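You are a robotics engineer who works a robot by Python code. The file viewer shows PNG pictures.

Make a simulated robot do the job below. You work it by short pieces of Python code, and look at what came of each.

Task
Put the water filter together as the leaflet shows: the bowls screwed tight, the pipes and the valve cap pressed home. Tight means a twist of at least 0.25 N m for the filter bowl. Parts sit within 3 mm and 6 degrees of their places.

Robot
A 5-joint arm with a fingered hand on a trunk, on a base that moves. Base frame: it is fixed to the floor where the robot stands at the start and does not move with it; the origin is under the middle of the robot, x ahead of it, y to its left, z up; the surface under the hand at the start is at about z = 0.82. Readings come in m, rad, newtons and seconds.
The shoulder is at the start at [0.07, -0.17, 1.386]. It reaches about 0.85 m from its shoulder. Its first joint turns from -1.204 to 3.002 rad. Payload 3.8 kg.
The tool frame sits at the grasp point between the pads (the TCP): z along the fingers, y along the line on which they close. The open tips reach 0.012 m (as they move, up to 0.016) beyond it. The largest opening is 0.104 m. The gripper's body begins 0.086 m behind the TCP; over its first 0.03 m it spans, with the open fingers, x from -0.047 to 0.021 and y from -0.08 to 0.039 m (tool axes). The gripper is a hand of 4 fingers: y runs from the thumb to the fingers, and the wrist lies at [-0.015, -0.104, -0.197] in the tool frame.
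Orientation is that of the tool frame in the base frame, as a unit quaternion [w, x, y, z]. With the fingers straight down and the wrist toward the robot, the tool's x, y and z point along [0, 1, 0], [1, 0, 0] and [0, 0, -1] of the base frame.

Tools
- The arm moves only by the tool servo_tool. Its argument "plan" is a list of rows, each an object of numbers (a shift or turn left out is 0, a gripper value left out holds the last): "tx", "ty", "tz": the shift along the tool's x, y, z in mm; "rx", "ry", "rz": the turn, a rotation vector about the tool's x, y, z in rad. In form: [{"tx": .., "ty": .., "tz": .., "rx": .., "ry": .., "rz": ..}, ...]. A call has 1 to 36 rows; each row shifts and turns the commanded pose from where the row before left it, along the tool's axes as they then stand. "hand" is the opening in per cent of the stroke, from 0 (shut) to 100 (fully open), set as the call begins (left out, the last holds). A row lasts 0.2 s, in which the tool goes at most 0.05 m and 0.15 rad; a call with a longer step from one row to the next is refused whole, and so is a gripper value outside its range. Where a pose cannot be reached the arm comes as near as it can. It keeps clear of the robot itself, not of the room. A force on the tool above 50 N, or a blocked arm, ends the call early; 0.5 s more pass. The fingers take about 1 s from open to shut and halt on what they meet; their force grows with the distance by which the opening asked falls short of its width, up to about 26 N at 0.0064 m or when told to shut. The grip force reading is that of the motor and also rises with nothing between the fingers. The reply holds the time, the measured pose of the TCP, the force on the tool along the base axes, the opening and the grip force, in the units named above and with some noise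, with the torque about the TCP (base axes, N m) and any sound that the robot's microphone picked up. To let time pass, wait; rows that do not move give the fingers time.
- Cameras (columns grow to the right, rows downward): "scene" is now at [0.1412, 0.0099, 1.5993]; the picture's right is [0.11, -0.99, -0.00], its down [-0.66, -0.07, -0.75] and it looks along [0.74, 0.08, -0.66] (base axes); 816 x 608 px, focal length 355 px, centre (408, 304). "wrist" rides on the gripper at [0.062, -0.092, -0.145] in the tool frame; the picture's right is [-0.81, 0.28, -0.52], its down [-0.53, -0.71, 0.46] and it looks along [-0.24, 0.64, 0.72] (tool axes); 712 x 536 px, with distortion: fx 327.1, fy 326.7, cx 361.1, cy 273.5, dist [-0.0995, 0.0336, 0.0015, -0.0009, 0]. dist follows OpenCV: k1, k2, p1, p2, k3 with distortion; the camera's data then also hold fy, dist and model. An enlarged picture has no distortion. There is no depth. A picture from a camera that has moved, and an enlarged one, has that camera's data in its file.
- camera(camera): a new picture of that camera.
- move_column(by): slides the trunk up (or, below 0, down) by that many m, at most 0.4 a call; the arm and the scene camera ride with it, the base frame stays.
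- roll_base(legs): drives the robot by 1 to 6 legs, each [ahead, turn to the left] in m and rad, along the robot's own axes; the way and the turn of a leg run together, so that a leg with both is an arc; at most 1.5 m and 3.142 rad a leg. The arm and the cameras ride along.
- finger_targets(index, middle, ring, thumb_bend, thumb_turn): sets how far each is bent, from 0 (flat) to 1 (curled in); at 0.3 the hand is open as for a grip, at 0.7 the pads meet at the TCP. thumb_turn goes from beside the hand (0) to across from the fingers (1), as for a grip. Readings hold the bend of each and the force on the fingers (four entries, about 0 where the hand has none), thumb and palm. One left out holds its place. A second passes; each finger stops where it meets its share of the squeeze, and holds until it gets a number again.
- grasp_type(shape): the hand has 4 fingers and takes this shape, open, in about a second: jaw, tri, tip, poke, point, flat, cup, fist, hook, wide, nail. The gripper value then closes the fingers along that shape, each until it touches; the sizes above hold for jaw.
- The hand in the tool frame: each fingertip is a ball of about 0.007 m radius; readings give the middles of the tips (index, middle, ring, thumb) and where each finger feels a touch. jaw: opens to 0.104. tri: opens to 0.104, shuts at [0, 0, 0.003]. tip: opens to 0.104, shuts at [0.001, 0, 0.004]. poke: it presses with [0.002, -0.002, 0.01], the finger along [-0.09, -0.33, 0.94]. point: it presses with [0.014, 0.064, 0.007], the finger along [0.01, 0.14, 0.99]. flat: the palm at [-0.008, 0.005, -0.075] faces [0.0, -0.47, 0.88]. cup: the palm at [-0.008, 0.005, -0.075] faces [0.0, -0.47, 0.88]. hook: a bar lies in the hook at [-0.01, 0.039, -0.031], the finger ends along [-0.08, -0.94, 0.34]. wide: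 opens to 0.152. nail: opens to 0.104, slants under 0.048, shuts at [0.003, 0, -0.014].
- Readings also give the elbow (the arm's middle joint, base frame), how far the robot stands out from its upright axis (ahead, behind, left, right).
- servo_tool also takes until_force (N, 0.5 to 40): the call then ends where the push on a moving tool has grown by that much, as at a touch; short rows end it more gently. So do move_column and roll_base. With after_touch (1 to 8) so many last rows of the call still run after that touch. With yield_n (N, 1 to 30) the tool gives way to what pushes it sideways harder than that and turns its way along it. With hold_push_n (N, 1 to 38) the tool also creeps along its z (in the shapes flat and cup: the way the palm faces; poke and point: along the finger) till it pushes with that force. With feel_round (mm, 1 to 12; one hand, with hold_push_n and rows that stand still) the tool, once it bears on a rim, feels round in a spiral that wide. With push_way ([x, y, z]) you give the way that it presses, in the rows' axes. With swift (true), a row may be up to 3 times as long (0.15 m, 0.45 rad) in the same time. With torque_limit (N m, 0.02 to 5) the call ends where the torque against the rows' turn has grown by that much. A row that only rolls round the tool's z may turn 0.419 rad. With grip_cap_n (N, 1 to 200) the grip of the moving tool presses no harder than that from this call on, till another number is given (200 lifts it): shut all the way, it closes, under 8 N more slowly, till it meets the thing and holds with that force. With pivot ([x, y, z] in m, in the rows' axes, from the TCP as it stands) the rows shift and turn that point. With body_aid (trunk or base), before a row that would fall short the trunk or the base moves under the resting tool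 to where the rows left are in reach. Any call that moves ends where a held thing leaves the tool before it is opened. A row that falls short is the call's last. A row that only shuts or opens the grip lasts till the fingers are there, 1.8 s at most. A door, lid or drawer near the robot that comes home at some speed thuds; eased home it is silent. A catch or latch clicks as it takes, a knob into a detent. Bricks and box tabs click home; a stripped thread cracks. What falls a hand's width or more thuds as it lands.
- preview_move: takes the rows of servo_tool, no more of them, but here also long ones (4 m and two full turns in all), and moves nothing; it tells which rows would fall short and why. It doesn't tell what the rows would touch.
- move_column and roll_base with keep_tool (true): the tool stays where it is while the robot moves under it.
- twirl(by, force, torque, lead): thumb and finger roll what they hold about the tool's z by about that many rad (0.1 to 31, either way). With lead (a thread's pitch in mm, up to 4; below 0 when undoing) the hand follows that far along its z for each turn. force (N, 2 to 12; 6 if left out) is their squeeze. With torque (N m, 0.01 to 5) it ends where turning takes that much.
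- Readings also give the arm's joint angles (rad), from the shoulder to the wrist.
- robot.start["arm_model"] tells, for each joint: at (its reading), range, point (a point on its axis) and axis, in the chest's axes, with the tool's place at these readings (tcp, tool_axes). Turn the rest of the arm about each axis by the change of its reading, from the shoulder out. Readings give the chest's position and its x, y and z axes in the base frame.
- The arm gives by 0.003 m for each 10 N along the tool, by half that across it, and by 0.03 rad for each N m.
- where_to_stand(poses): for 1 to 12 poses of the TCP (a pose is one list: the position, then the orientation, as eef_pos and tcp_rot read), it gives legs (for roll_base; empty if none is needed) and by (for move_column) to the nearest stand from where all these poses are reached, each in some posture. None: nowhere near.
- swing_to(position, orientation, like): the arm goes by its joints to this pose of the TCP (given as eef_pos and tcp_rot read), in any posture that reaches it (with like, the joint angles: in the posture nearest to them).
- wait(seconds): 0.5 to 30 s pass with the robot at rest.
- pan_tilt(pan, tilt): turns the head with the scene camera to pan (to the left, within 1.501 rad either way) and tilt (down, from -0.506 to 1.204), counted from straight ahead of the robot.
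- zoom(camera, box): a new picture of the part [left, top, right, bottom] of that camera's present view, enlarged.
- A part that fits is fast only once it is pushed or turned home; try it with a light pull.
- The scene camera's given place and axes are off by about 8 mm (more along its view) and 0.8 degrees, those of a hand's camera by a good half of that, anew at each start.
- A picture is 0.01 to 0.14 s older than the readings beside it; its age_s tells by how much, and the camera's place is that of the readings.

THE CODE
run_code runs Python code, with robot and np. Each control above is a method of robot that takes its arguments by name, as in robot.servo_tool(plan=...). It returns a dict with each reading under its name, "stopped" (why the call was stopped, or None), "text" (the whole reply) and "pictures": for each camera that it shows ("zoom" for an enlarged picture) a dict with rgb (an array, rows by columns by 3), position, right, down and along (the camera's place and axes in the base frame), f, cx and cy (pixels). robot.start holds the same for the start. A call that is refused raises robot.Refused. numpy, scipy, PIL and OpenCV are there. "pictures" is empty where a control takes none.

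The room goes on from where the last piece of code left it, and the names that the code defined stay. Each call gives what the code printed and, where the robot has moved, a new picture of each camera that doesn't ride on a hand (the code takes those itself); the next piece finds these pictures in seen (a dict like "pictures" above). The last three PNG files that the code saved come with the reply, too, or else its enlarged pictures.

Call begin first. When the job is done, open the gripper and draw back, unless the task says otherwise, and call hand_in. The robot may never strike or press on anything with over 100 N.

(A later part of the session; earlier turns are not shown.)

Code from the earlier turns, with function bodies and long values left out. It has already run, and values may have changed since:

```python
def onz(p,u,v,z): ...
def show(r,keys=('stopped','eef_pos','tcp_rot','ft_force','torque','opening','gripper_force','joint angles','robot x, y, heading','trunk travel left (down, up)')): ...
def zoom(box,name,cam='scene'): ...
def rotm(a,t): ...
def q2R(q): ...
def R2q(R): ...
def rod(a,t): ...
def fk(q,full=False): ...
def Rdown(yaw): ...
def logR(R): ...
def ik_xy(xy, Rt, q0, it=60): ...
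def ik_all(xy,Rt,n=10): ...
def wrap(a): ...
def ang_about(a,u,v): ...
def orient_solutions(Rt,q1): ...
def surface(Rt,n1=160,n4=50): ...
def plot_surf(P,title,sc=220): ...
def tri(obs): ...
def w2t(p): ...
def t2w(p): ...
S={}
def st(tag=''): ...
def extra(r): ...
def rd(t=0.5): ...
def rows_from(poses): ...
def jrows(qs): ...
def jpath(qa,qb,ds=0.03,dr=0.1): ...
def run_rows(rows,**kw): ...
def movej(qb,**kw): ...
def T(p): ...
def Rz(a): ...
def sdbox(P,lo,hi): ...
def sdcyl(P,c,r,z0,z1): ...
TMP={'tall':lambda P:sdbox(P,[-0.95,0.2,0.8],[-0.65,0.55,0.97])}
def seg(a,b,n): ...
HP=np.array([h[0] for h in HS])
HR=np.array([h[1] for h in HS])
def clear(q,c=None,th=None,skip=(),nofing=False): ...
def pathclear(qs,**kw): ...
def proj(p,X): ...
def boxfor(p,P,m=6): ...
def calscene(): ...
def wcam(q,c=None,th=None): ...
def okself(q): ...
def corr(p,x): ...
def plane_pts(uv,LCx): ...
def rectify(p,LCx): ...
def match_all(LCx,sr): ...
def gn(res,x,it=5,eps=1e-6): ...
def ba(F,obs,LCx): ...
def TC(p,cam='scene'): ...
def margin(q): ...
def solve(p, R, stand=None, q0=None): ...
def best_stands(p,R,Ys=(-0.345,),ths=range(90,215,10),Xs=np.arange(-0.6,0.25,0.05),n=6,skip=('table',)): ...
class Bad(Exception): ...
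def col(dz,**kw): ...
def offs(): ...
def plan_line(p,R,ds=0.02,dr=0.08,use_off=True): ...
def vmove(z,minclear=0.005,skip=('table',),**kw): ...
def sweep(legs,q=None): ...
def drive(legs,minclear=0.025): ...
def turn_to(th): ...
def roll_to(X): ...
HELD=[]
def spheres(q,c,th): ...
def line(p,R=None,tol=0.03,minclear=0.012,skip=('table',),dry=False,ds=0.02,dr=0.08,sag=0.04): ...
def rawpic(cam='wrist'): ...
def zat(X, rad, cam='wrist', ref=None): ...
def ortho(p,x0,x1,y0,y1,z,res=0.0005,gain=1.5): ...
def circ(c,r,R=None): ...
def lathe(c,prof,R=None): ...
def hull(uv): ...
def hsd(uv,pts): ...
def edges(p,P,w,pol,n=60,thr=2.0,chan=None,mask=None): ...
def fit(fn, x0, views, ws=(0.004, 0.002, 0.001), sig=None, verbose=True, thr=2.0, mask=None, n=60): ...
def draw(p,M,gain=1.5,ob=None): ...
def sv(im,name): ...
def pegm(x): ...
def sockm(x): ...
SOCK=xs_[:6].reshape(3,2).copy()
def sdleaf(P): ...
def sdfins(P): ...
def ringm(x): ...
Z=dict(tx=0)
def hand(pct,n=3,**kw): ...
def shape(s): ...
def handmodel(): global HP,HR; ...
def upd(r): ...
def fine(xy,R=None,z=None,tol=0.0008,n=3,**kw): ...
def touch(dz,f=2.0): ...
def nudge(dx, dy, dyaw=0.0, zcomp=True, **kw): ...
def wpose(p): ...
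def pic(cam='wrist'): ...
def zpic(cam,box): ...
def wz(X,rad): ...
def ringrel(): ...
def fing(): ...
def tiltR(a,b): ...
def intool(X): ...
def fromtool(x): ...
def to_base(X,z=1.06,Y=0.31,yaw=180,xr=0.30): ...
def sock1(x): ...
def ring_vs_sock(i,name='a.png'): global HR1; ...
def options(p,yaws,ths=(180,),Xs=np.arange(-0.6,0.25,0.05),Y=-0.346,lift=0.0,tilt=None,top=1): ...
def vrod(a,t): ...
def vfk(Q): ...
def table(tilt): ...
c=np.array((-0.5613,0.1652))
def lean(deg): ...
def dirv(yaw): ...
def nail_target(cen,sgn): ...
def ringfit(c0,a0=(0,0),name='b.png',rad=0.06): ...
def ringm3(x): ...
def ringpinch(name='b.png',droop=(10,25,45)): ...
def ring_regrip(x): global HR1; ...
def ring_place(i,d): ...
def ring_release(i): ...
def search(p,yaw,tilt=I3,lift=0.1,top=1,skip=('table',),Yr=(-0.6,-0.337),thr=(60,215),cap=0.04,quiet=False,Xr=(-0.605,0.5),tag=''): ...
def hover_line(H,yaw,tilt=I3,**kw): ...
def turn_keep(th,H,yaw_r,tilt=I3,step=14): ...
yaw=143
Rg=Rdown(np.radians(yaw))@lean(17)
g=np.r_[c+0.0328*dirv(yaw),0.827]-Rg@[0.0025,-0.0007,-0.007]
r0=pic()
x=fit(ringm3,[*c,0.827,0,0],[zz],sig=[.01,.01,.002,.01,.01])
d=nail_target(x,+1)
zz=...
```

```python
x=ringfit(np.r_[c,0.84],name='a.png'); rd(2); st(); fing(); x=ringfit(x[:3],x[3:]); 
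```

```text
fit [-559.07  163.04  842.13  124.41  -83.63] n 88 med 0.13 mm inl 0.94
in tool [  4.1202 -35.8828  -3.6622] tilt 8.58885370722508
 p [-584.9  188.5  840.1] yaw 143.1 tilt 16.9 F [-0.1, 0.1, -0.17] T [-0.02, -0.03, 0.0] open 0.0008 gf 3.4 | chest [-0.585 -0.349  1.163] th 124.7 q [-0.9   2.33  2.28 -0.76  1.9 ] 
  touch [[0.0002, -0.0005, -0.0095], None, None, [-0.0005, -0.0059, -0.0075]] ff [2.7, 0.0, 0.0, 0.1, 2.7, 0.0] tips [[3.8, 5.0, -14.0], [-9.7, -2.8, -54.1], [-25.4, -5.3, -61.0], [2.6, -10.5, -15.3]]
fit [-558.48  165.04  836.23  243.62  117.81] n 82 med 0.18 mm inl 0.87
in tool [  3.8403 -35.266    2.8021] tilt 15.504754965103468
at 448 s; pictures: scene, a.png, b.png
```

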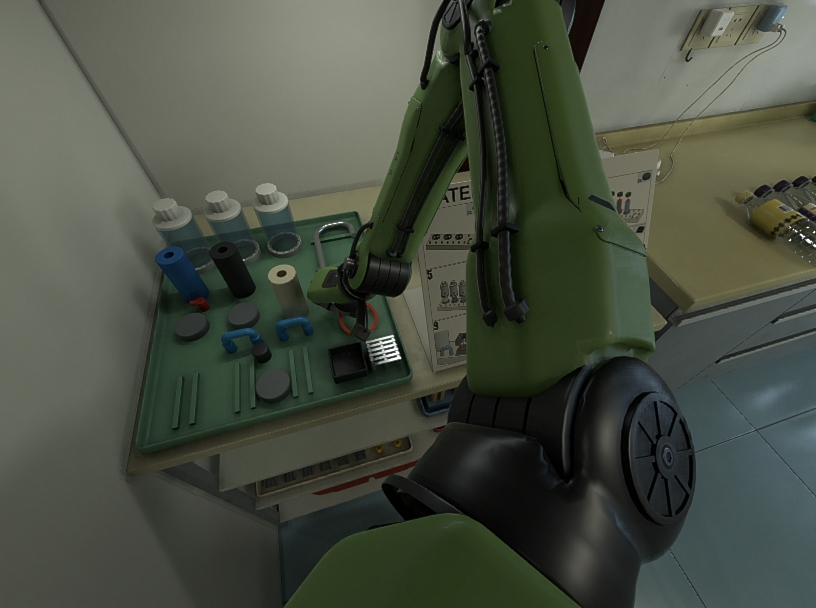

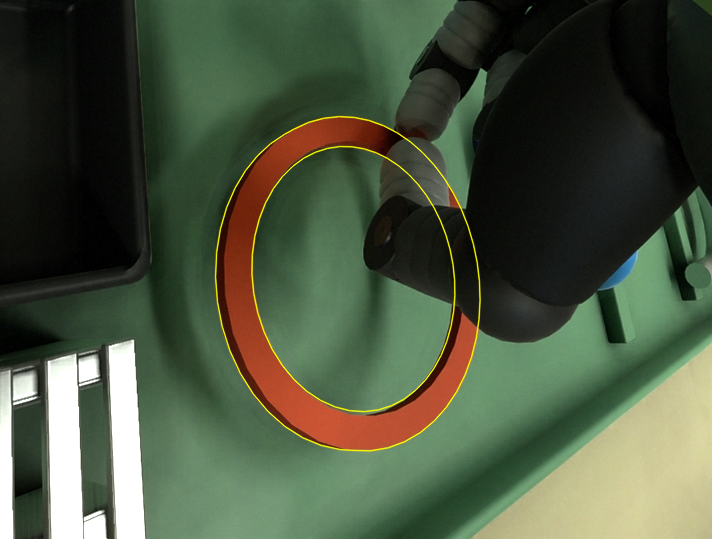

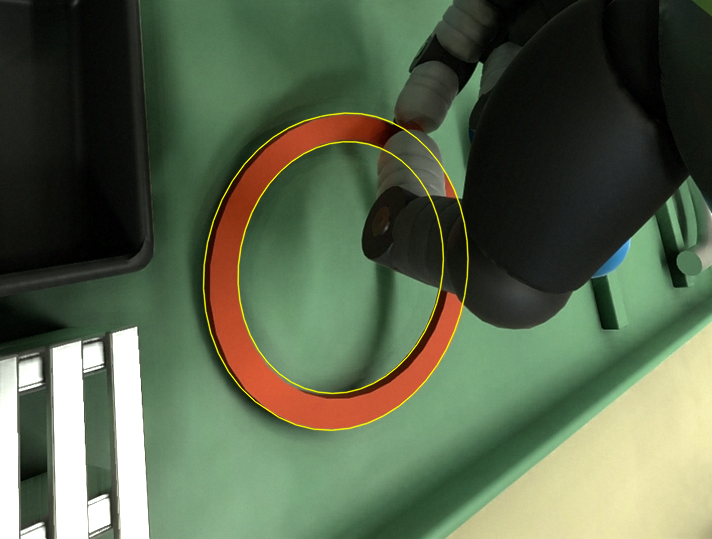

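```python
def evalpose(g,Rg,th=None,stand=None,lift=(0,0.03,0.06,0.09,0.12,0.16)):
    xy=S['c'][:2] if stand is None else stand; th=S['th'] if th is None else np.radians(th)
    s=solve(g,Rg,(*xy,th),q0=S['q'])
    if s is None: s=solve(g,Rg,(*xy,th))
    if s is None or margin(s[0])<0.03: return None
    return min([clear(s[0],[*xy,s[1]+dz],th,skip=('table',)) for dz in lift]),round(float(s[2]),3),round(float(s[1]),2),np.round(s[0],2)
for cc in (c,np.array([-0.598,0.160])):
  for sgn in (1,-1):
    for th in (125,135):
      for yaw in (120,130,140):
        for ln in (0,6):
          Rg=Rdown(np.radians(yaw))@lean(ln); g=np.r_[cc+sgn*0.0328*dirv(yaw),0.827]-Rg@[0.0025,-0.0007,-0.007]
          e=evalpose(g,Rg,th)
          if e and e[0][0]>0.004: print(cc,sgn,th,yaw,ln,e)
```

```text
[-0.5613  0.1652] 1 125 120 6 ((0.0203, 'leaf', 30), 0.06, 1.19, array([-1.08,  2.41,  2.16, -0.8 ,  2.43]))
[-0.5613  0.1652] 1 125 130 6 ((0.0064, 'leaf', 30), 0.075, 1.17, array([-0.94,  2.28,  2.2 , -0.67,  2.15]))
[-0.5613  0.1652] 1 135 120 6 ((0.0115, 'leaf', 31), 0.051, 1.22, array([-1.06,  1.98,  2.16, -0.85,  2.14]))
[-0.5613  0.1652] -1 125 120 6 ((0.0046, 'leaf', 25), 0.05, 1.18, array([-1.02,  2.14,  2.37, -0.97,  2.16]))
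[-0.5613  0.1652] -1 135 120 6 ((0.0046, 'leaf', 25), 0.031, 1.24, array([-0.94,  1.51,  2.29, -0.96,  1.66]))
[-0.598  0.16 ] -1 125 120 0 ((0.028, 'leaf', 25), 0.058, 1.16, array([-0.97,  2.25,  2.39, -0.89,  2.32]))
[-0.598  0.16 ] -1 125 120 6 ((0.0412, 'leaf', 25), 0.047, 1.18, array([-1.1 ,  2.45,  2.38, -1.02,  2.47]))
[-0.598  0.16 ] -1 125 130 0 ((0.011, 'leaf', 26), 0.068, 1.17, array([-0.9 ,  2.08,  2.34, -0.71,  2.01]))
[-0.598  0.16 ] -1 125 130 6 ((0.027, 'leaf', 25), 0.06, 1.16, array([-0.94,  2.22,  2.39, -0.86,  2.08]))
[-0.598  0.16 ] -1 125 140 6 ((0.0089, 'leaf', 26), 0.069, 1.17, array([-0.88,  2.06,  2.33, -0.68,  1.79]))
[-0.598  0.16 ] -1 135 120 0 ((0.028, 'leaf', 25), 0.042, 1.21, array([-0.96,  1.7 ,  2.33, -0.92,  1.91]))
[-0.598  0.16 ] -1 135 120 6 ((0.0412, 'leaf', 25), 0.037, 1.2, array([-1.04,  1.91,  2.39, -1.07,  2.08]))
[-0.598  0.16 ] -1 135 130 0 ((0.011, 'leaf', 26), 0.054, 1.23, array([-0.93,  1.56,  2.24, -0.72,  1.63]))
[-0.598  0.16 ] -1 135 130 6 ((0.027, 'leaf', 25), 0.044, 1.22, array([-0.94,  1.66,  2.32, -0.89,  1.67]))
[-0.598  0.16 ] -1 135 140 6 ((0.0089, 'leaf', 26), 0.056, 1.24, array([-0.92,  1.55,  2.22, -0.68,  1.42]))
at 448 s; pictures: none, as the robot has not moved
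```

```python
LOW=dict(drip=([-0.623,0.051,0.8],[-0.563,0.113,0.851]),grate=([-0.559,0.055,0.8],[-0.503,0.109,0.85]),
 pipeA=([-0.792,0.165,0.8],[-0.728,0.183,0.869]),pipeB=([-0.704,0.167,0.8],[-0.640,0.185,0.869]),pipeC=([-0.599,0.253,0.8],[-0.535,0.271,0.869]),
 cap=([-0.747,0.13,0.8],[-0.72,0.157,0.85]),tap=([-0.613,0.27,0.8],[-0.51,0.46,0.852]),red=([-0.85,0.275,0.8],[-0.826,0.295,0.85]))
TMP['low']=lambda P:np.minimum.reduce([sdbox(P,*b) for b in LOW.values()]+[np.full(P.shape[:-1],9.0)])
_hm=handmodel
def handmodel():
    global HP,HR
    _hm()
    if S['r'].get('shape')=='nail':
        tp=np.array(S['r']['fingertips']); o=0.008 if S['r']['opening']<0.01 else 0
        HP[12]=tp[3]; HP[13]=tp[3]+[0,-0.022-o,-0.008]; HP[14]=tp[3]+[0,-0.028-o,-0.028]; HP[15]=[0,-0.045,-0.062]; HR[13]=0.011
rd()
pin=S['p'][:2]-x[:2]
for cc in [(-0.58,0.165),(-0.58,0.18),(-0.59,0.165),(-0.59,0.18),(-0.575,0.195),(-0.585,0.195),(-0.57,0.205)]:
    cc=np.array(cc); e0=evalpose(np.r_[cc+pin,0.826],S['R']); best=[]
    for sgn in (1,-1):
      for yaw in (115,120,125,130):
        for ln in (0,4):
          Rg=Rdown(np.radians(yaw))@lean(ln); g=np.r_[cc+sgn*0.0328*dirv(yaw),0.827]-Rg@[0.0025,-0.0007,-0.007]
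          e=evalpose(g,Rg)
          if e: best.append((e[0],sgn,yaw,ln,e[1]))
    best.sort(key=lambda b:-b[0][0]); print(cc,'drag',e0[0],best[:3])
```

```text
[-0.58   0.165] drag (-0.0067, 'low', 2) [((0.0105, 'tall', 16), 1, 125, 4, 0.073), ((0.0101, 'low', 11), 1, 120, 4, 0.063), ((0.0077, 'tall', 16), 1, 130, 4, 0.08)]
[-0.58  0.18] drag (-0.0063, 'tall', 16) [((0.0021, 'low', 11), 1, 130, 4, 0.085), ((0.0017, 'low', 11), 1, 125, 4, 0.077), ((0.0015, 'low', 11), 1, 120, 4, 0.066)]
[-0.59   0.165] drag (-0.0095, 'low', 2) [((0.0073, 'low', 11), 1, 115, 0, 0.064), ((0.0072, 'low', 11), 1, 120, 0, 0.074), ((0.0045, 'tall', 3), 1, 125, 0, 0.082)]
[-0.59  0.18] drag (-0.013, 'tall', 16) [((0.002, 'low', 14), -1, 130, 4, 0.068), ((0.0015, 'low', 11), 1, 120, 4, 0.064), ((0.0005, 'low', 13), -1, 125, 0, 0.069)]
[-0.575  0.195] drag (-0.0096, 'tall', 16) [((0.0061, 'leaf', 26), -1, 120, 4, 0.061), ((0.005, 'low', 14), -1, 115, 4, 0.053), ((0.0045, 'leaf', 26), -1, 115, 0, 0.061)]
[-0.585  0.195] drag (-0.0189, 'tall', 16) [((0.0072, 'low', 14), -1, 120, 4, 0.061), ((0.0063, 'leaf', 26), -1, 125, 4, 0.067), ((0.0058, 'low', 14), -1, 115, 0, 0.061)]
[-0.57   0.205] drag (-0.0062, 'tall', 16) [((0.0081, 'leaf', 26), -1, 115, 4, 0.055), ((-0.0013, 'leaf', 26), -1, 120, 4, 0.063), ((-0.0029, 'leaf', 26), -1, 115, 0, 0.064)]
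at 448 s; pictures: scene
```

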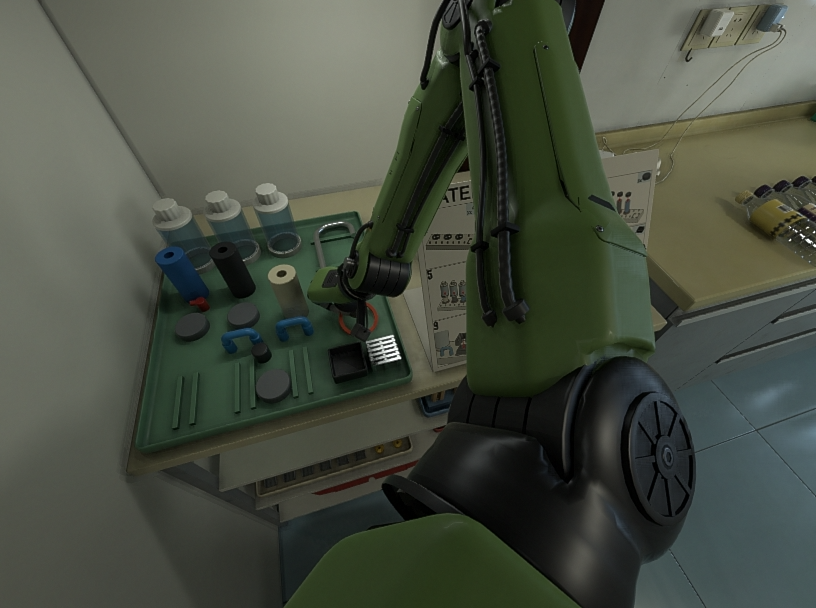

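```python
st(); fing()
for cc in [(-0.570,0.158),(-0.574,0.158),(-0.578,0.158)]:
    cc=np.array(cc); e0=evalpose(np.r_[cc+pin,0.83],S['R']); best=[]
    for yaw in (114,118,122,126):
        for ln in (0,2):
          Rg=Rdown(np.radians(yaw))@lean(ln); g=np.r_[cc+0.0328*dirv(yaw),0.827]-Rg@[0.0025,-0.0007,-0.007]
          e=evalpose(g,Rg)
          if e: best.append((e[0],yaw,ln,e[1]))
    best.sort(key=lambda b:-b[0][0]); print(cc,'drag',e0[0],best[:4])
col(0.826-S['p'][2]); nudge(-0.574-x[0],0.158-x[1]); st(); fing(); touch(0.004,2.5); hand(14,5); col(0.06); st()
zz=wz([-0.574,0.158,0.83],0.06); x=fit(ringm3,[-0.574,0.158,0.827,0,0],[zz],sig=[.01,.01,.001,.01,.01],ws=(0.008,0.004,0.002,0.001)); sv(draw(zz,ringm3(x)),'b.png')
```

```text
p [-584.9  188.5  840.1] yaw 143.1 tilt 16.9 F [0.41, -0.16, 0.45] T [0.0, 0.02, -0.01] open 0.0008 gf 3.1 | chest [-0.585 -0.349  1.163] th 124.7 q [-0.9   2.33  2.28 -0.76  1.9 ] 
  touch [[0.0, 0.0007, -0.009], None, None, [-0.0007, -0.0068, -0.0068]] ff [2.7, 0.0, 0.0, 0.0, 2.7, 0.1] tips [[3.8, 5.0, -14.0], [-9.7, -2.8, -54.1], [-25.4, -5.3, -61.0], [2.6, -10.5, -15.3]]
[-0.57   0.158] drag (0.0031, 'low', 2) [((0.0147, 'low', 11), 114, 2, 0.057), ((0.0146, 'low', 11), 118, 2, 0.065), ((0.0143, 'leaf', 30), 122, 2, 0.072), ((0.0135, 'low', 11), 114, 0, 0.064)]
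[-0.574  0.158] drag (-0.0008, 'low', 2) [((0.0148, 'low', 11), 122, 2, 0.072), ((0.0147, 'low', 11), 114, 2, 0.056), ((0.0146, 'low', 11), 118, 2, 0.065), ((0.0135, 'low', 11), 114, 0, 0.063)]
[-0.578  0.158] drag (-0.0047, 'low', 2) [((0.0151, 'leaf', 30), 126, 2, 0.077), ((0.0148, 'low', 11), 122, 2, 0.072), ((0.0146, 'low', 11), 118, 2, 0.064), ((0.0135, 'low', 11), 114, 0, 0.062)]
 p [-600.6  183.2  825.2] yaw 142.8 tilt 16.8 F [1.1, 0.4, -0.2] T [0.01, 0.0, 0.01] open 0.0011 gf 3.5 | chest [-0.584 -0.349  1.145] th 124.7 q [-0.92  2.44  2.3  -0.78  2.02] 
  touch [[0.0002, 0.0001, -0.008], None, None, [0.0007, -0.0061, -0.0081]] ff [2.4, 0.0, 0.0, 0.0, 3.2, 0.0] tips [[3.8, 5.0, -14.0], [-9.7, -2.8, -54.1], [-25.4, -5.3, -61.0], [1.1, -11.2, -14.6]]
 p [-598.9  182.5  881.7] yaw 142.7 tilt 17.0 F [0.4, -0.5, -0.5] T [-0.01, 0.01, 0.01] open 0.0152 gf 0.1 | chest [-0.583 -0.348  1.202] th 124.7 q [-0.92  2.44  2.3  -0.78  2.01] 
fit [-573.34  156.04  826.72   -1.59   -0.07] n 86 med 0.34 mm inl 0.84
at 455 s; pictures: scene, b.png
```

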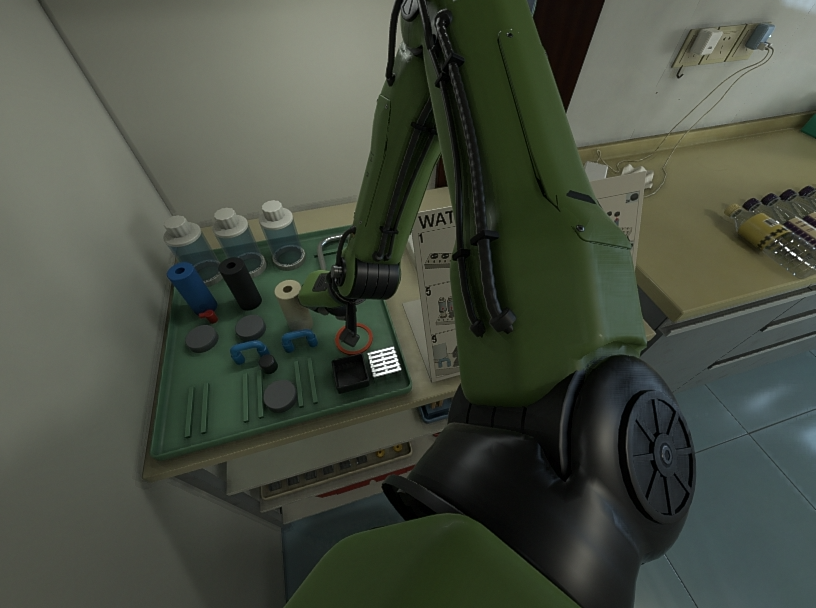

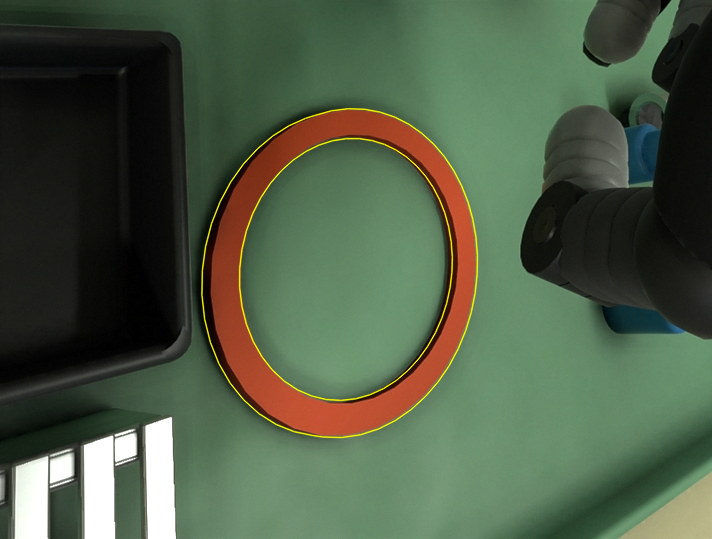

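```python
hand(17,4); c=x[:2].copy(); yaw=118; Rg=Rdown(np.radians(yaw)); g=np.r_[c+0.0328*dirv(yaw),0.827]-Rg@[0.0025,-0.0007,-0.007]
print(evalpose(g,Rg)); print(line((g[0],g[1],0.885),Rg,minclear=0.008)); vmove(0.86); st()
zz=wz([*c,0.83],0.06); x=fit(ringm3,[*c,0.827,0,0],[zz],sig=[.01,.01,.001,.01,.01]); sv(draw(zz,ringm3(x)),'b.png')
d=nail_target(x,+1); print(d); nudge(*d)
vmove(0.832,minclear=0.008); touch(0.018,3.0); st(); fing()
if S['p'][2]<0.823:
    r=upd(robot.servo_tool(plan=[Z]*5,hold_push_n=3)); st(); fing()
    r=upd(robot.servo_tool(plan=[Z]*6,hand=0,grip_cap_n=5,hold_push_n=3)); st(); fing()
    col(0.008); col(0.012); rd(2); st(); fing()
    x=ringfit(np.r_[c,0.842],name='a.png')
```

```text
((0.015, 'low', 11), 0.069, 1.17, array([-1.  ,  2.37,  2.21, -0.74,  2.47]))
(0.0133, 'tall', 3)
 p [-585.2  186.8  860.7] yaw 117.9 tilt 0.5 F [-0.2, -0.7, -0.3] T [0.01, 0.01, -0.01] open 0.0182 gf 0.0 | chest [-0.585 -0.349  1.217] th 124.7 q [-1.01  2.38  2.2  -0.74  2.47] 
fit [-573.68  155.42  826.85   -0.85   -0.11] n 81 med 0.28 mm inl 0.63
[-0.0019 -0.0006]
 p [-587.4  187.6  819.1] yaw 118.1 tilt 0.3 F [1.1, 0.7, 1.8] T [0.03, 0.01, -0.01] open 0.0181 gf 0.1 | chest [-0.584 -0.348  1.172] th 124.7 q [-1.    2.38  2.21 -0.74  2.47] STOP:the force on the tool changed by as much as was asked; the commanded pose is now the measured one
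  touch [[0.0062, 0.0142, -0.0066], None, None, None] ff [2.0, 0.0, 0.1, 0.0, 0.0, 0.1] tips [[2.9, 15.8, -13.9], [-8.6, -3.0, -48.3], [-24.8, -6.7, -55.4], [2.3, -16.4, -15.3]]
 p [-587.5  187.3  819.5] yaw 118.1 tilt 0.3 F [0.09, 0.01, 2.74] T [0.03, -0.08, 0.02] open 0.0174 gf 0.0 | chest [-0.584 -0.349  1.172] th 124.7 q [-1.    2.38  2.21 -0.74  2.47] 
  touch [[0.0064, 0.0124, -0.007], None, None, None] ff [4.2, 0.0, 0.0, 0.0, 0.0, 0.0] tips [[2.9, 15.8, -13.9], [-8.6, -3.0, -48.3], [-24.8, -6.7, -55.4], [2.3, -16.6, -15.5]]
 p [-587.5  187.6  819.6] yaw 118.1 tilt 0.3 F [0.54, -1.24, 3.46] T [0.05, -0.03, 0.01] open 0.0015 gf 5.0 | chest [-0.584 -0.348  1.172] th 124.7 q [-1.    2.38  2.21 -0.74  2.47] 
  touch [[0.0027, 0.0026, -0.0083], None, None, [0.0022, -0.0041, -0.0105]] ff [5.2, 0.0, 0.0, 0.0, 3.3, 0.0] tips [[5.1, 6.2, -14.3], [-8.0, -3.0, -57.0], [-24.6, -6.5, -63.2], [3.5, -10.5, -15.3]]
 p [-587.2  186.6  838.6] yaw 118.1 tilt 0.4 F [-0.03, -0.04, -0.02] T [-0.04, 0.03, -0.02] open 0.0011 gf 3.0 | chest [-0.584 -0.349  1.191] th 124.7 q [-1.    2.37  2.21 -0.74  2.47] 
  touch [[-0.0005, 0.0007, -0.0079], None, None, [0.001, -0.007, -0.0092]] ff [2.9, 0.0, 0.0, 0.1, 2.9, 0.1] tips [[4.1, 5.7, -14.1], [-8.5, -2.8, -54.2], [-25.6, -5.9, -60.6], [3.5, -10.5, -15.3]]
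fit [-574.99  152.2   841.13   99.08  -24.31] n 86 med 0.12 mm inl 0.87
in tool [  5.4616 -36.0367  -2.7563] tilt 5.845147645751891
at 473 s; pictures: scene, b.png, a.png
```

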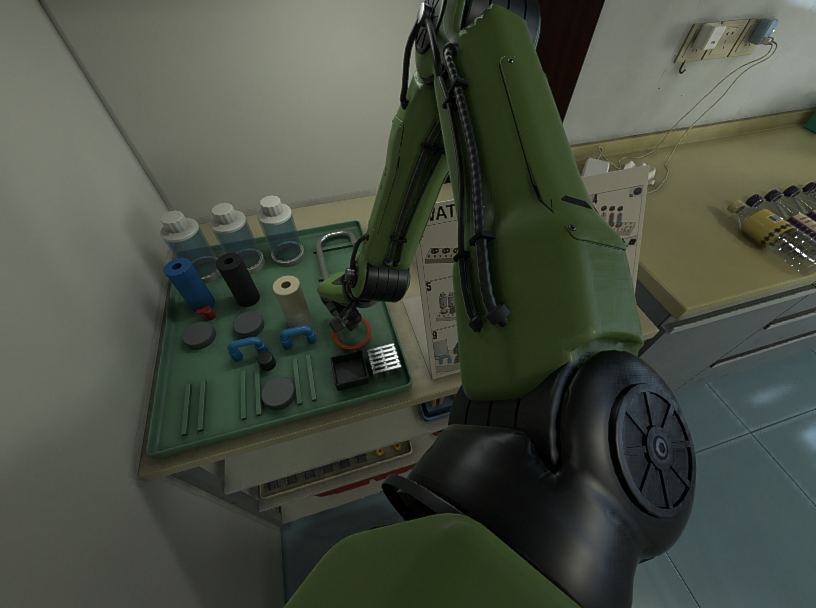

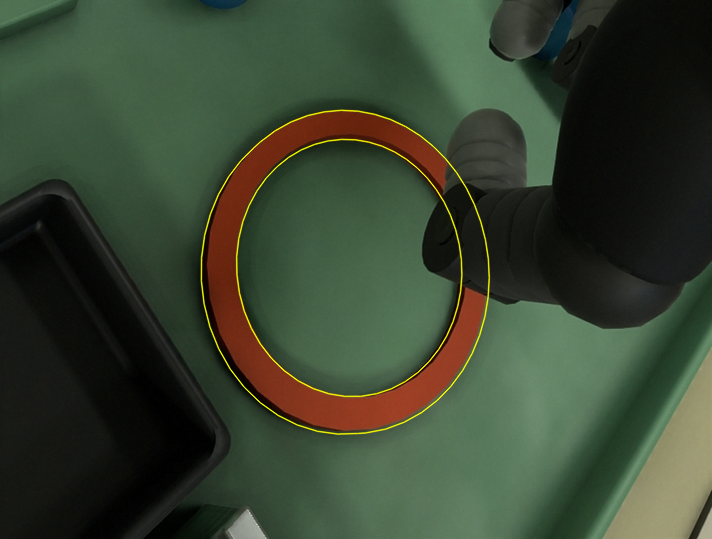

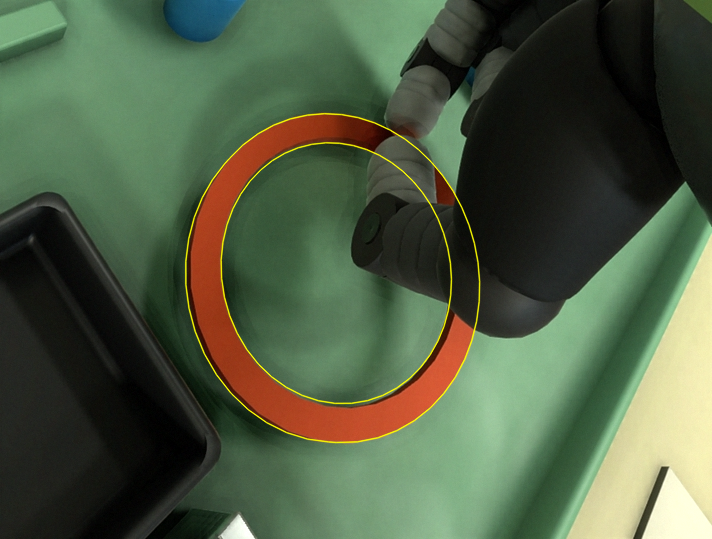

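```python
rd(6); st(); fing(); x=ringfit(x[:3],x[3:],name='a.png')
rd(6); st(); fing(); x=ringfit(x[:3],x[3:],name='a.png')
for yaw in (150,160,170,180):
  for th in (145,150,155,160,165):
    Rg=Rdown(np.radians(yaw)); g=np.r_[-0.850,0.0925,0.835]-Rg@intool(x[:3]); e=evalpose(g,Rg,th)
    if e: print(yaw,th,e)
```

```text
p [-587.2  186.6  838.6] yaw 118.1 tilt 0.4 F [0.06, -0.08, -0.02] T [0.02, 0.0, -0.03] open 0.0011 gf 2.3 | chest [-0.584 -0.349  1.191] th 124.7 q [-1.    2.37  2.21 -0.74  2.47] 
  touch [[0.0008, -0.0003, -0.0076], None, None, [0.0008, -0.0057, -0.0085]] ff [3.0, 0.0, 0.0, 0.0, 2.7, 0.1] tips [[4.1, 5.7, -14.1], [-8.5, -2.8, -54.2], [-25.6, -5.9, -60.6], [3.5, -10.5, -15.3]]
fit [-574.97  152.18  841.11  101.58  -21.92] n 85 med 0.13 mm inl 0.84
in tool [  5.4555 -36.0617  -2.744 ] tilt 5.954032348735804
 p [-587.1  186.6  838.6] yaw 118.1 tilt 0.4 F [-0.09, -0.1, -0.04] T [0.0, -0.02, 0.01] open 0.0011 gf 2.8 | chest [-0.584 -0.349  1.191] th 124.7 q [-1.    2.37  2.21 -0.74  2.47] 
  touch [[0.0002, 0.0005, -0.0078], None, None, [0.001, -0.0056, -0.0082]] ff [3.0, 0.1, 0.0, 0.0, 2.8, 0.0] tips [[4.1, 5.7, -14.1], [-8.5, -2.8, -54.2], [-25.6, -5.9, -60.6], [3.5, -10.5, -15.3]]
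fit [-574.91  152.27  841.1   101.82  -23.15] n 84 med 0.12 mm inl 0.86
in tool [  5.4494 -36.0501  -2.7336] tilt 5.98270472769356
150 155 ((0.0259, 'wall', 16), 0.075, 1.18, array([-0.99,  2.44,  2.16, -0.67,  2.52]))
150 160 ((0.0259, 'wall', 16), 0.069, 1.2, array([-1.02,  2.25,  2.15, -0.72,  2.39]))
150 165 ((0.0259, 'wall', 16), 0.062, 1.22, array([-1.02,  2.03,  2.14, -0.74,  2.25]))
160 155 ((0.0205, 'wall', 16), 0.089, 1.15, array([-0.87,  2.36,  2.17, -0.52,  2.29]))
160 160 ((0.0205, 'wall', 16), 0.081, 1.19, array([-0.92,  2.15,  2.15, -0.58,  2.15]))
160 165 ((0.0205, 'wall', 16), 0.073, 1.22, array([-0.95,  1.94,  2.12, -0.6 ,  2.01]))
170 150 ((0.0168, 'wall', 16), 0.103, 1.07, array([-0.67,  2.5 ,  2.16, -0.24,  2.25]))
170 155 ((0.0168, 'wall', 16), 0.1, 1.14, array([-0.8 ,  2.3 ,  2.15, -0.37,  2.1 ]))
170 160 ((0.0168, 'wall', 16), 0.091, 1.18, array([-0.87,  2.1 ,  2.13, -0.43,  1.96]))
170 165 ((0.0168, 'wall', 16), 0.084, 1.22, array([-0.91,  1.89,  2.09, -0.46,  1.82]))
180 150 ((0.0149, 'wall', 16), 0.084, 1.04, array([-0.58,  2.48,  2.13, -0.05,  2.11]))
180 155 ((0.0149, 'wall', 16), 0.107, 1.12, array([-0.75,  2.27,  2.12, -0.21,  1.94]))
180 160 ((0.0149, 'wall', 16), 0.102, 1.17, array([-0.84,  2.07,  2.09, -0.28,  1.8 ]))
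180 165 ((0.0149, 'wall', 16), 0.096, 1.22, array([-0.89,  1.87,  2.05, -0.31,  1.67]))
at 485 s; pictures: scene, a.png
```

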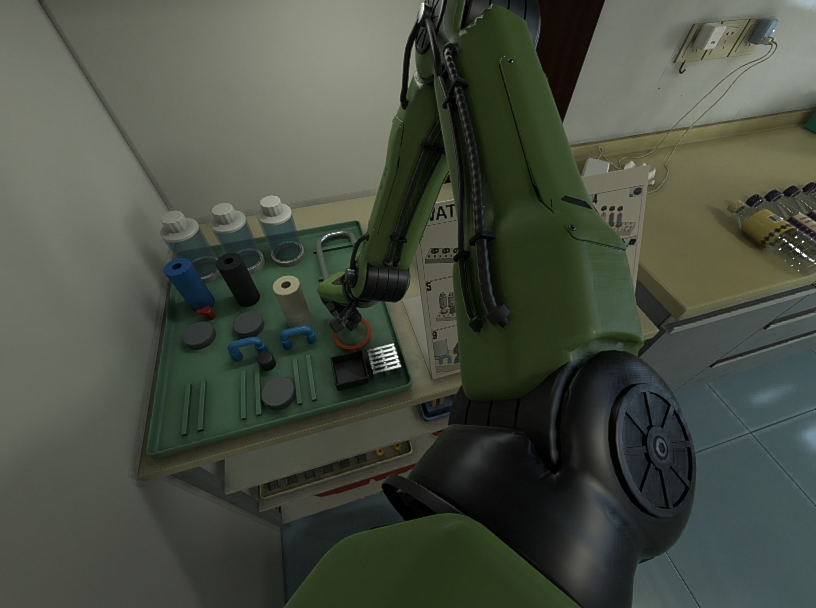

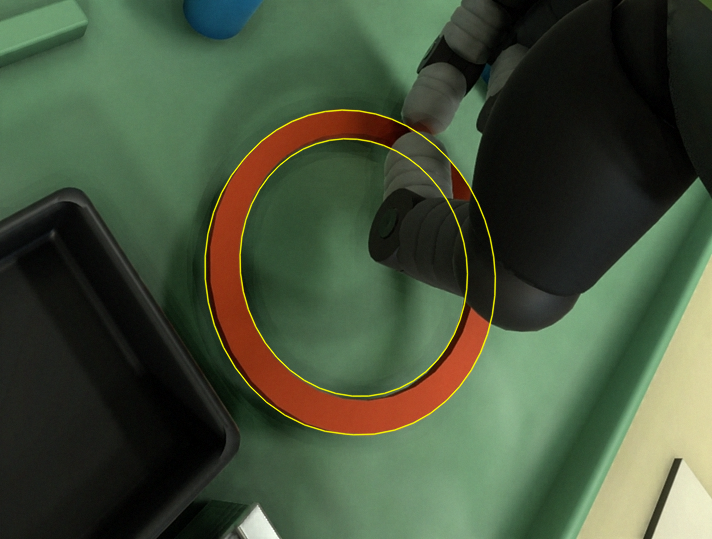

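```python
hr=intool(x[:3]); HELD[:]=[(hr+np.array([0.033*np.cos(a),0.033*np.sin(a),0.0]),0.006) for a in np.arange(8)*np.pi/4]
vmove(0.965,minclear=0.004); drive([[0,np.radians(155)-S['th']]],minclear=0.015); st(); fing()
yaw=152; g=np.array([-0.850,0.0925])-(Rdown(np.radians(yaw))@hr)[:2]
print(line((g[0],g[1],0.93),yaw)); vmove(0.855); st(); fing()
x=ringfit(fromtool(hr),name='a.png')
```

```text
Traceback (most recent call last):
  File "code74", line 3, in <module>
    vmove(0.965,minclear=0.004); drive([[0,np.radians(155)-S['th']]],minclear=0.015); st(); fing()
    ~~~~~^^^^^^^^^^^^^^^^^^^^^^
  File "code22", line 55, in vmove
    if w[0]<minclear: raise Bad('clearance %s'%(w,))
                      ^^^^^^^^^^^^^^^^^^^^^^^^^^^^^^
Bad: clearance (0.0029, 'low', 50)
at 485 s; pictures: none, as the robot has not moved
```

```python
vmove(0.965,skip=('table','low')); drive([[0,np.radians(155)-S['th']]],minclear=0.015); st(); fing()
yaw=152; g=np.array([-0.850,0.0925])-(Rdown(np.radians(yaw))@hr)[:2]
print(line((g[0],g[1],0.93),yaw)); vmove(0.855); st(); fing()
x=ringfit(fromtool(hr),name='a.png')
```

```text
p [-859.5  111.2  964.9] yaw 148.8 tilt 0.4 F [-0.2, 0.2, -0.4] T [-0.01, 0.01, -0.02] open 0.0009 gf 3.5 | chest [-0.584 -0.349  1.319] th 155.4 q [-1.    2.38  2.21 -0.74  2.47] 
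  touch [[0.0009, -0.0006, -0.0071], None, None, [0.001, -0.0062, -0.0086]] ff [2.8, 0.1, 0.0, 0.1, 2.7, 0.0] tips [[4.1, 5.7, -14.1], [-8.5, -2.8, -54.2], [-25.6, -5.9, -60.6], [3.5, -10.5, -15.3]]
(0.0243, 'wall', 16)
 p [-880.8  112.9  855.1] yaw 152.0 tilt 0.2 F [1.7, 0.4, 0.7] T [-0.03, 0.0, 0.0] open 0.0003 gf 3.5 | chest [-0.584 -0.349  1.195] th 155.3 q [-0.97  2.42  2.16 -0.64  2.47] 
  touch [[0.0002, 0.0004, -0.0086], None, None, [0.0012, -0.0063, -0.007]] ff [2.2, 0.0, 0.1, 0.1, 3.1, 0.1] tips [[5.2, 5.0, -14.9], [-8.5, -2.8, -54.2], [-25.6, -5.9, -60.6], [2.5, -11.3, -12.9]]
fit [-851.57   95.59  849.44  241.56  197.67] n 91 med 0.30 mm inl 0.63
in tool [  1.6035 -33.9736   5.7611] tilt 17.883929233732005
at 494 s; pictures: scene, a.png
```

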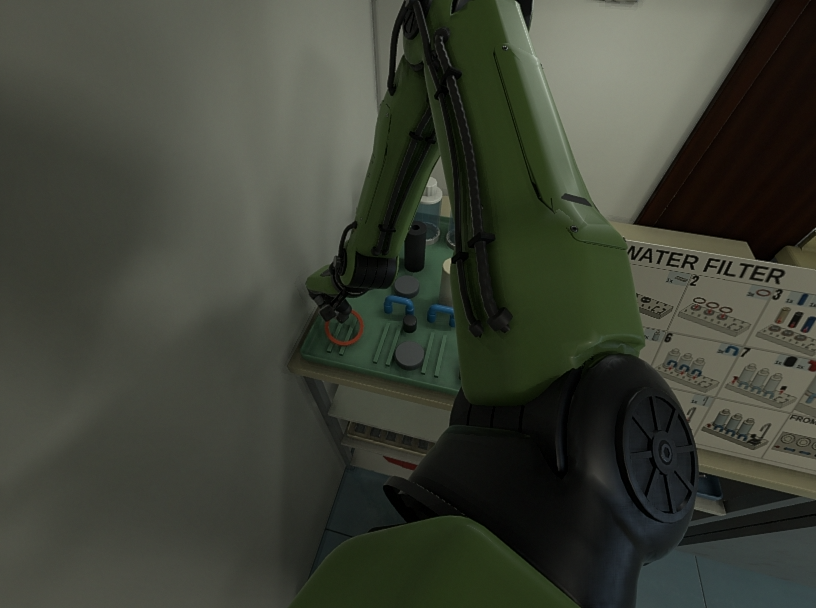

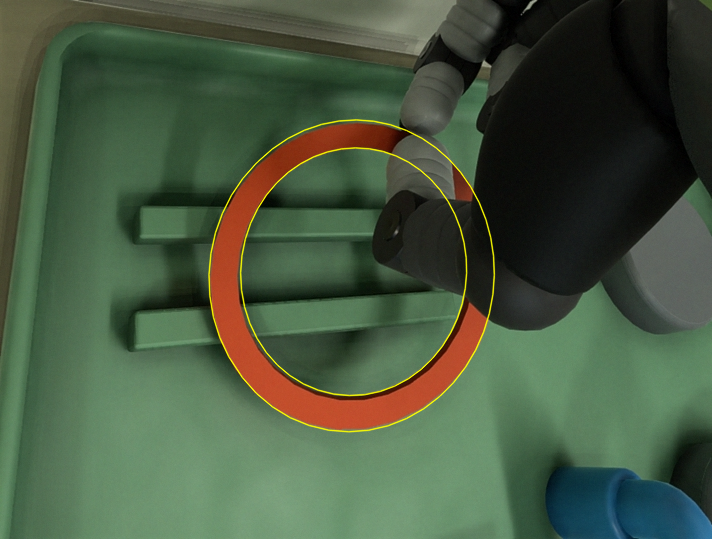

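```python
print(onz(wz([-0.854,0.09,0.835],0.06),356,268,0.835))
touch(0.0255,3.0); st(); fing(); hand(14,5); HELD[:]=[]; col(0.06); st()
zz=wz([-0.850,0.0925,0.837],0.06); x=fit(ringm3,[-0.850,0.094,0.835,0,0],[zz],sig=[.01,.01,.001,.1,.1],ws=(0.006,0.003,0.002,0.001)); sv(draw(zz,ringm3(x),2),'a.png')
```

```text
[-0.8516  0.0884  0.835 ]
 p [-879.8  114.8  828.9] yaw 151.9 tilt 0.3 F [0.2, -0.3, 0.8] T [0.02, -0.01, 0.0] open 0.0001 gf 3.1 | chest [-0.584 -0.348  1.171] th 155.3 q [-0.97  2.43  2.16 -0.64  2.48] 
  touch [[-0.0004, 0.0004, -0.008], None, None, [0.0, -0.0049, -0.0073]] ff [3.3, 0.0, 0.0, 0.0, 4.3, 0.0] tips [[3.6, 4.8, -13.5], [-8.5, -2.8, -54.2], [-25.6, -5.9, -60.6], [1.5, -9.5, -14.7]]
 p [-879.5  112.3  889.5] yaw 152.1 tilt 0.1 F [0.0, -0.2, 0.5] T [-0.01, 0.03, 0.02] open 0.0154 gf 0.1 | chest [-0.585 -0.349  1.231] th 155.3 q [-0.96  2.42  2.16 -0.64  2.47] 
fit [-851.92   93.86  834.88  -22.74   -8.81] n 110 med 0.22 mm inl 0.88
at 499 s; pictures: scene, a.png
```

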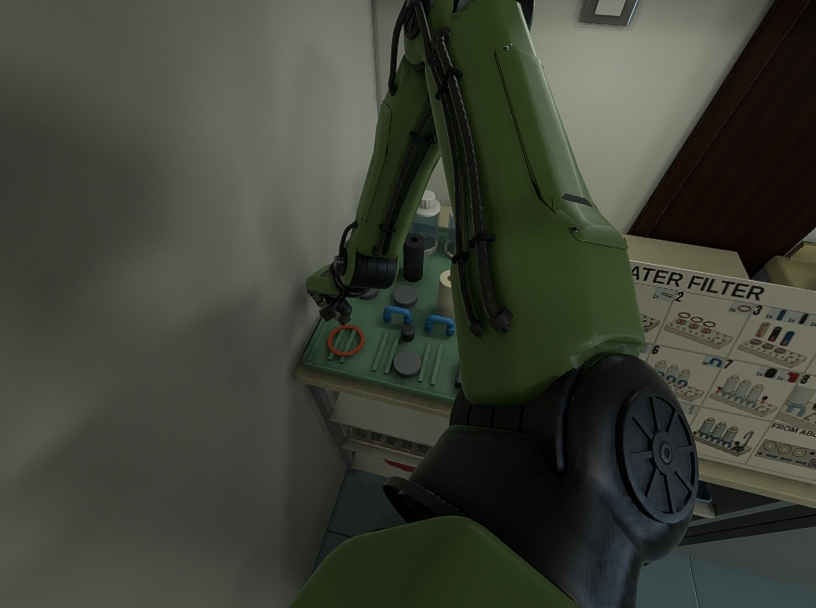

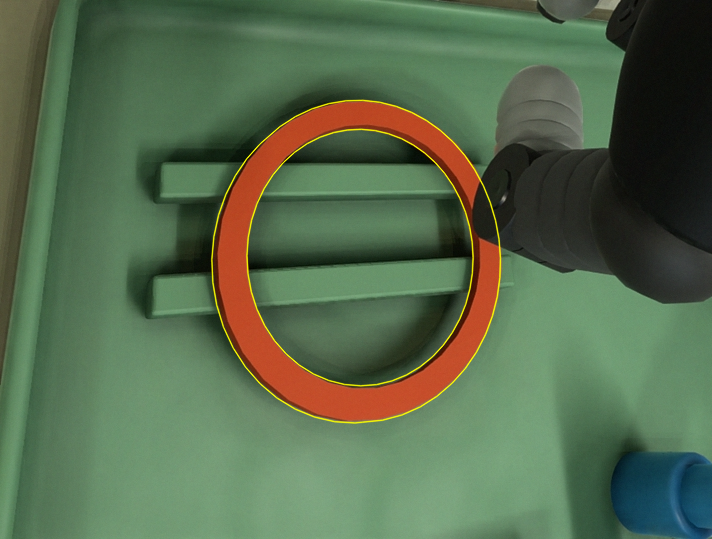

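```python
line((-0.835,0.095,0.92),172); shape('tri'); hand(76,5)
line((x[0]+0.001,x[1],0.875),172); 
zz=wz(x[:3],0.055); x=fit(ringm3,x,[zz],sig=[.01,.01,.001,.02,.02],ws=(0.006,0.003,0.002,0.001)); print((S['p']-x[:3])*1000)
x[0]+=0.0015
ring_regrip(x)
assert S['r']['opening']>0.055
vmove(1.02); line((-0.635,0.34,1.04),157); print(sweep([[0,np.radians(180)-S['th']]]))
```

```text
fit [-852.24   95.07  834.76  -23.06  -12.07] n 93 med 0.16 mm inl 0.92
[ 1.4215 -1.2898 41.338 ]
 p [-849.    94.8  839.2] yaw 172.4 tilt 0.3 F [-0.2, -0.2, -0.1] T [0.02, -0.03, 0.01] open 0.0806 gf 0.1 | chest [-0.585 -0.348  1.174] th 155.3 q [-0.83  2.11  2.2  -0.42  1.88] 
 p [-849.5   96.3  869.7] yaw 172.4 tilt 0.4 F [0.5, 0.6, -0.4] T [0.0, 0.01, -0.01] open 0.0652 gf 5.9 | chest [-0.584 -0.347  1.202] th 155.3 q [-0.83  2.1   2.2  -0.42  1.88] 
  touch [[0.0078, 0.034, 0.0038], [-0.0058, 0.0338, 0.0044], None, [0.0012, -0.0364, 0.0032]] ff [2.4, 3.0, 0.0, 0.0, 5.4, 0.0] tips [[8.2, 39.7, 4.4], [-9.1, 38.6, 4.2], [-25.9, -4.7, -64.6], [0.8, -41.7, 2.4]]
fit [-849.06   95.03  862.79  -18.41   -9.36] n 77 med 0.20 mm inl 0.90
[ 1.1824 -0.6588  6.9142]
((-0.023, 'wall', 7), np.float64(0.34783876620957543), array([-0.5844, -0.3478,  1.4799]), np.float64(180.00000000000006))
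at 530 s; pictures: scene, a.png
```

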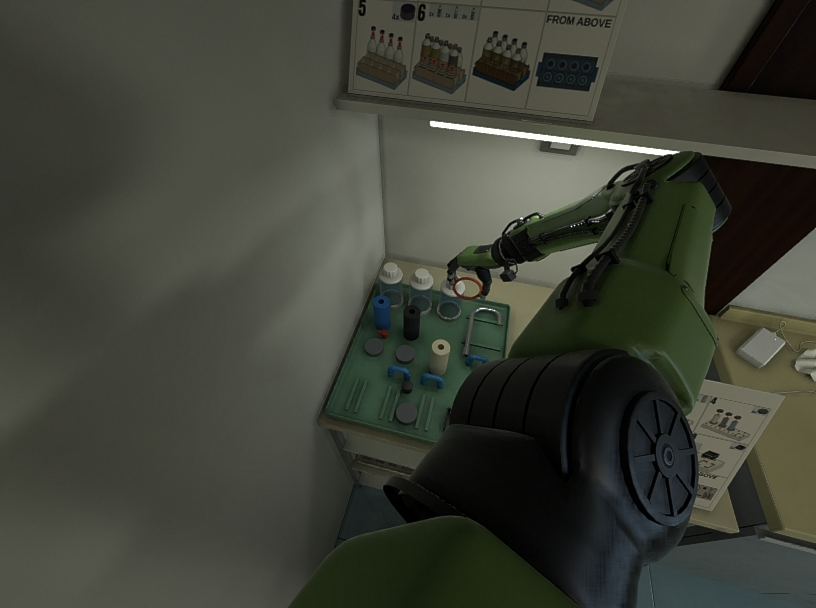

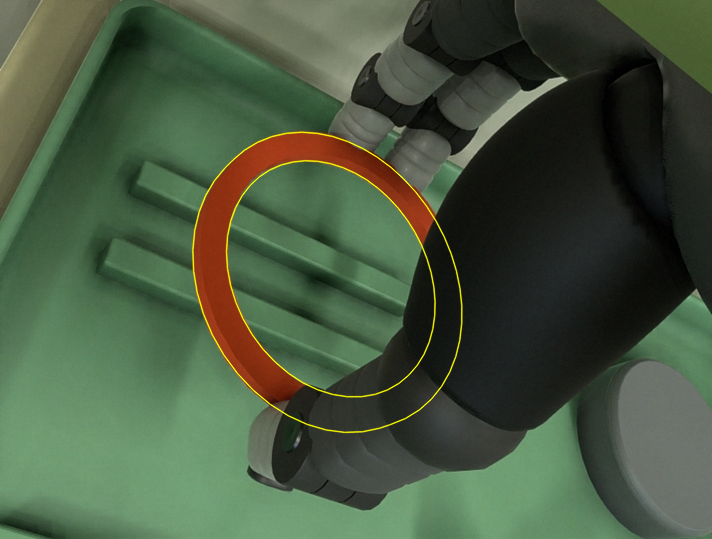

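```python
line((-0.575,0.345,1.015),157); turn_to(180); st()
roll_to(-0.40); line((S['c'][0]-0.30,0.30,1.04),180); roll_to(SOCK[0,0]+0.30); st()
line((SOCK[0,0]+0.001,SOCK[0,1],0.97),180); vmove(0.90); st(); fing()
d=ring_vs_sock(0,'b.png')
d=ring_place(0,d)
if d[2]>-0.008: ring_release(0)
```

```text
p [-862.6  285.  1014.7] yaw -178.1 tilt 0.4 F [-0.9, -1.7, 0.2] T [0.0, -0.03, 0.01] open 0.0651 gf 5.1 | chest [-0.583 -0.347  1.476] th 179.9 q [-0.92  1.42  1.13  0.46  1.39] 
 p [-358.6  299.  1041.2] yaw -179.3 tilt 0.2 F [0.4, 0.7, 0.4] T [0.03, 0.04, -0.02] open 0.0652 gf 5.3 | chest [-0.052 -0.344  1.48 ] th -179.3 q [-0.92  1.47  1.09  0.48  1.47] 
 p [-346.2  358.5  898.5] yaw -179.9 tilt 0.3 F [0.9, 0.2, -0.3] T [-0.03, 0.04, 0.01] open 0.0645 gf 5.8 | chest [-0.049 -0.346  1.281] th -179.4 q [-0.92  1.53  0.82  0.75  1.54] 
  touch [[0.0083, 0.0346, 0.0042], [-0.0067, 0.0327, 0.0037], None, [0.0003, -0.0357, 0.0031]] ff [2.5, 2.9, 0.1, 0.1, 5.4, 0.0] tips [[9.2, 38.4, 3.8], [-8.8, 38.2, 4.1], [-25.9, -4.7, -64.6], [0.2, -42.0, 2.1]]
fit [-345.33  357.38  891.7   -50.95  -17.33] n 75 med 0.20 mm inl 0.89
fit [-348.39  356.83  861.32] n 63 med 0.26 mm inl 0.87
held [ 1.0545 -0.8843  6.8072] sock-ring [ -3.0531  -0.5437 -30.3756]
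fit [-347.37  357.23  879.9   -46.75  -18.68] n 74 med 0.19 mm inl 0.92
fit [-348.24  357.8   861.33] n 68 med 0.15 mm inl 0.81
held [ 1.0758 -0.9648  6.7039] sock-ring [ -0.8678   0.5717 -18.5682]
 p [-349.2  359.3  876.7] yaw -179.9 tilt 0.1 F [0.0, 0.7, 0.8] T [0.0, -0.02, 0.03] open 0.0639 gf 5.3 | chest [-0.05  -0.346  1.258] th -179.4 q [-0.92  1.54  0.82  0.74  1.55] STOP:the force on the tool changed by as much as was asked; the commanded pose is now the measured one
  touch [[0.008, 0.0351, 0.004], [-0.007, 0.0345, 0.0002], None, [0.0008, -0.036, 0.003]] ff [3.0, 1.7, 0.1, 0.0, 4.8, 0.1] tips [[8.7, 40.0, 4.2], [-8.8, 37.4, 4.4], [-25.9, -4.7, -64.6], [0.9, -41.9, 2.9]]
fit [-349.25  358.43  870.18  182.79   48.99] n 67 med 0.23 mm inl 0.79
fit [-347.94  357.49  861.42] n 52 med 0.28 mm inl 0.92
held [0.8975 0.0629 6.5249] sock-ring [ 1.3088 -0.9348 -8.7602]
at 553 s; pictures: scene, b.png, a.png
```

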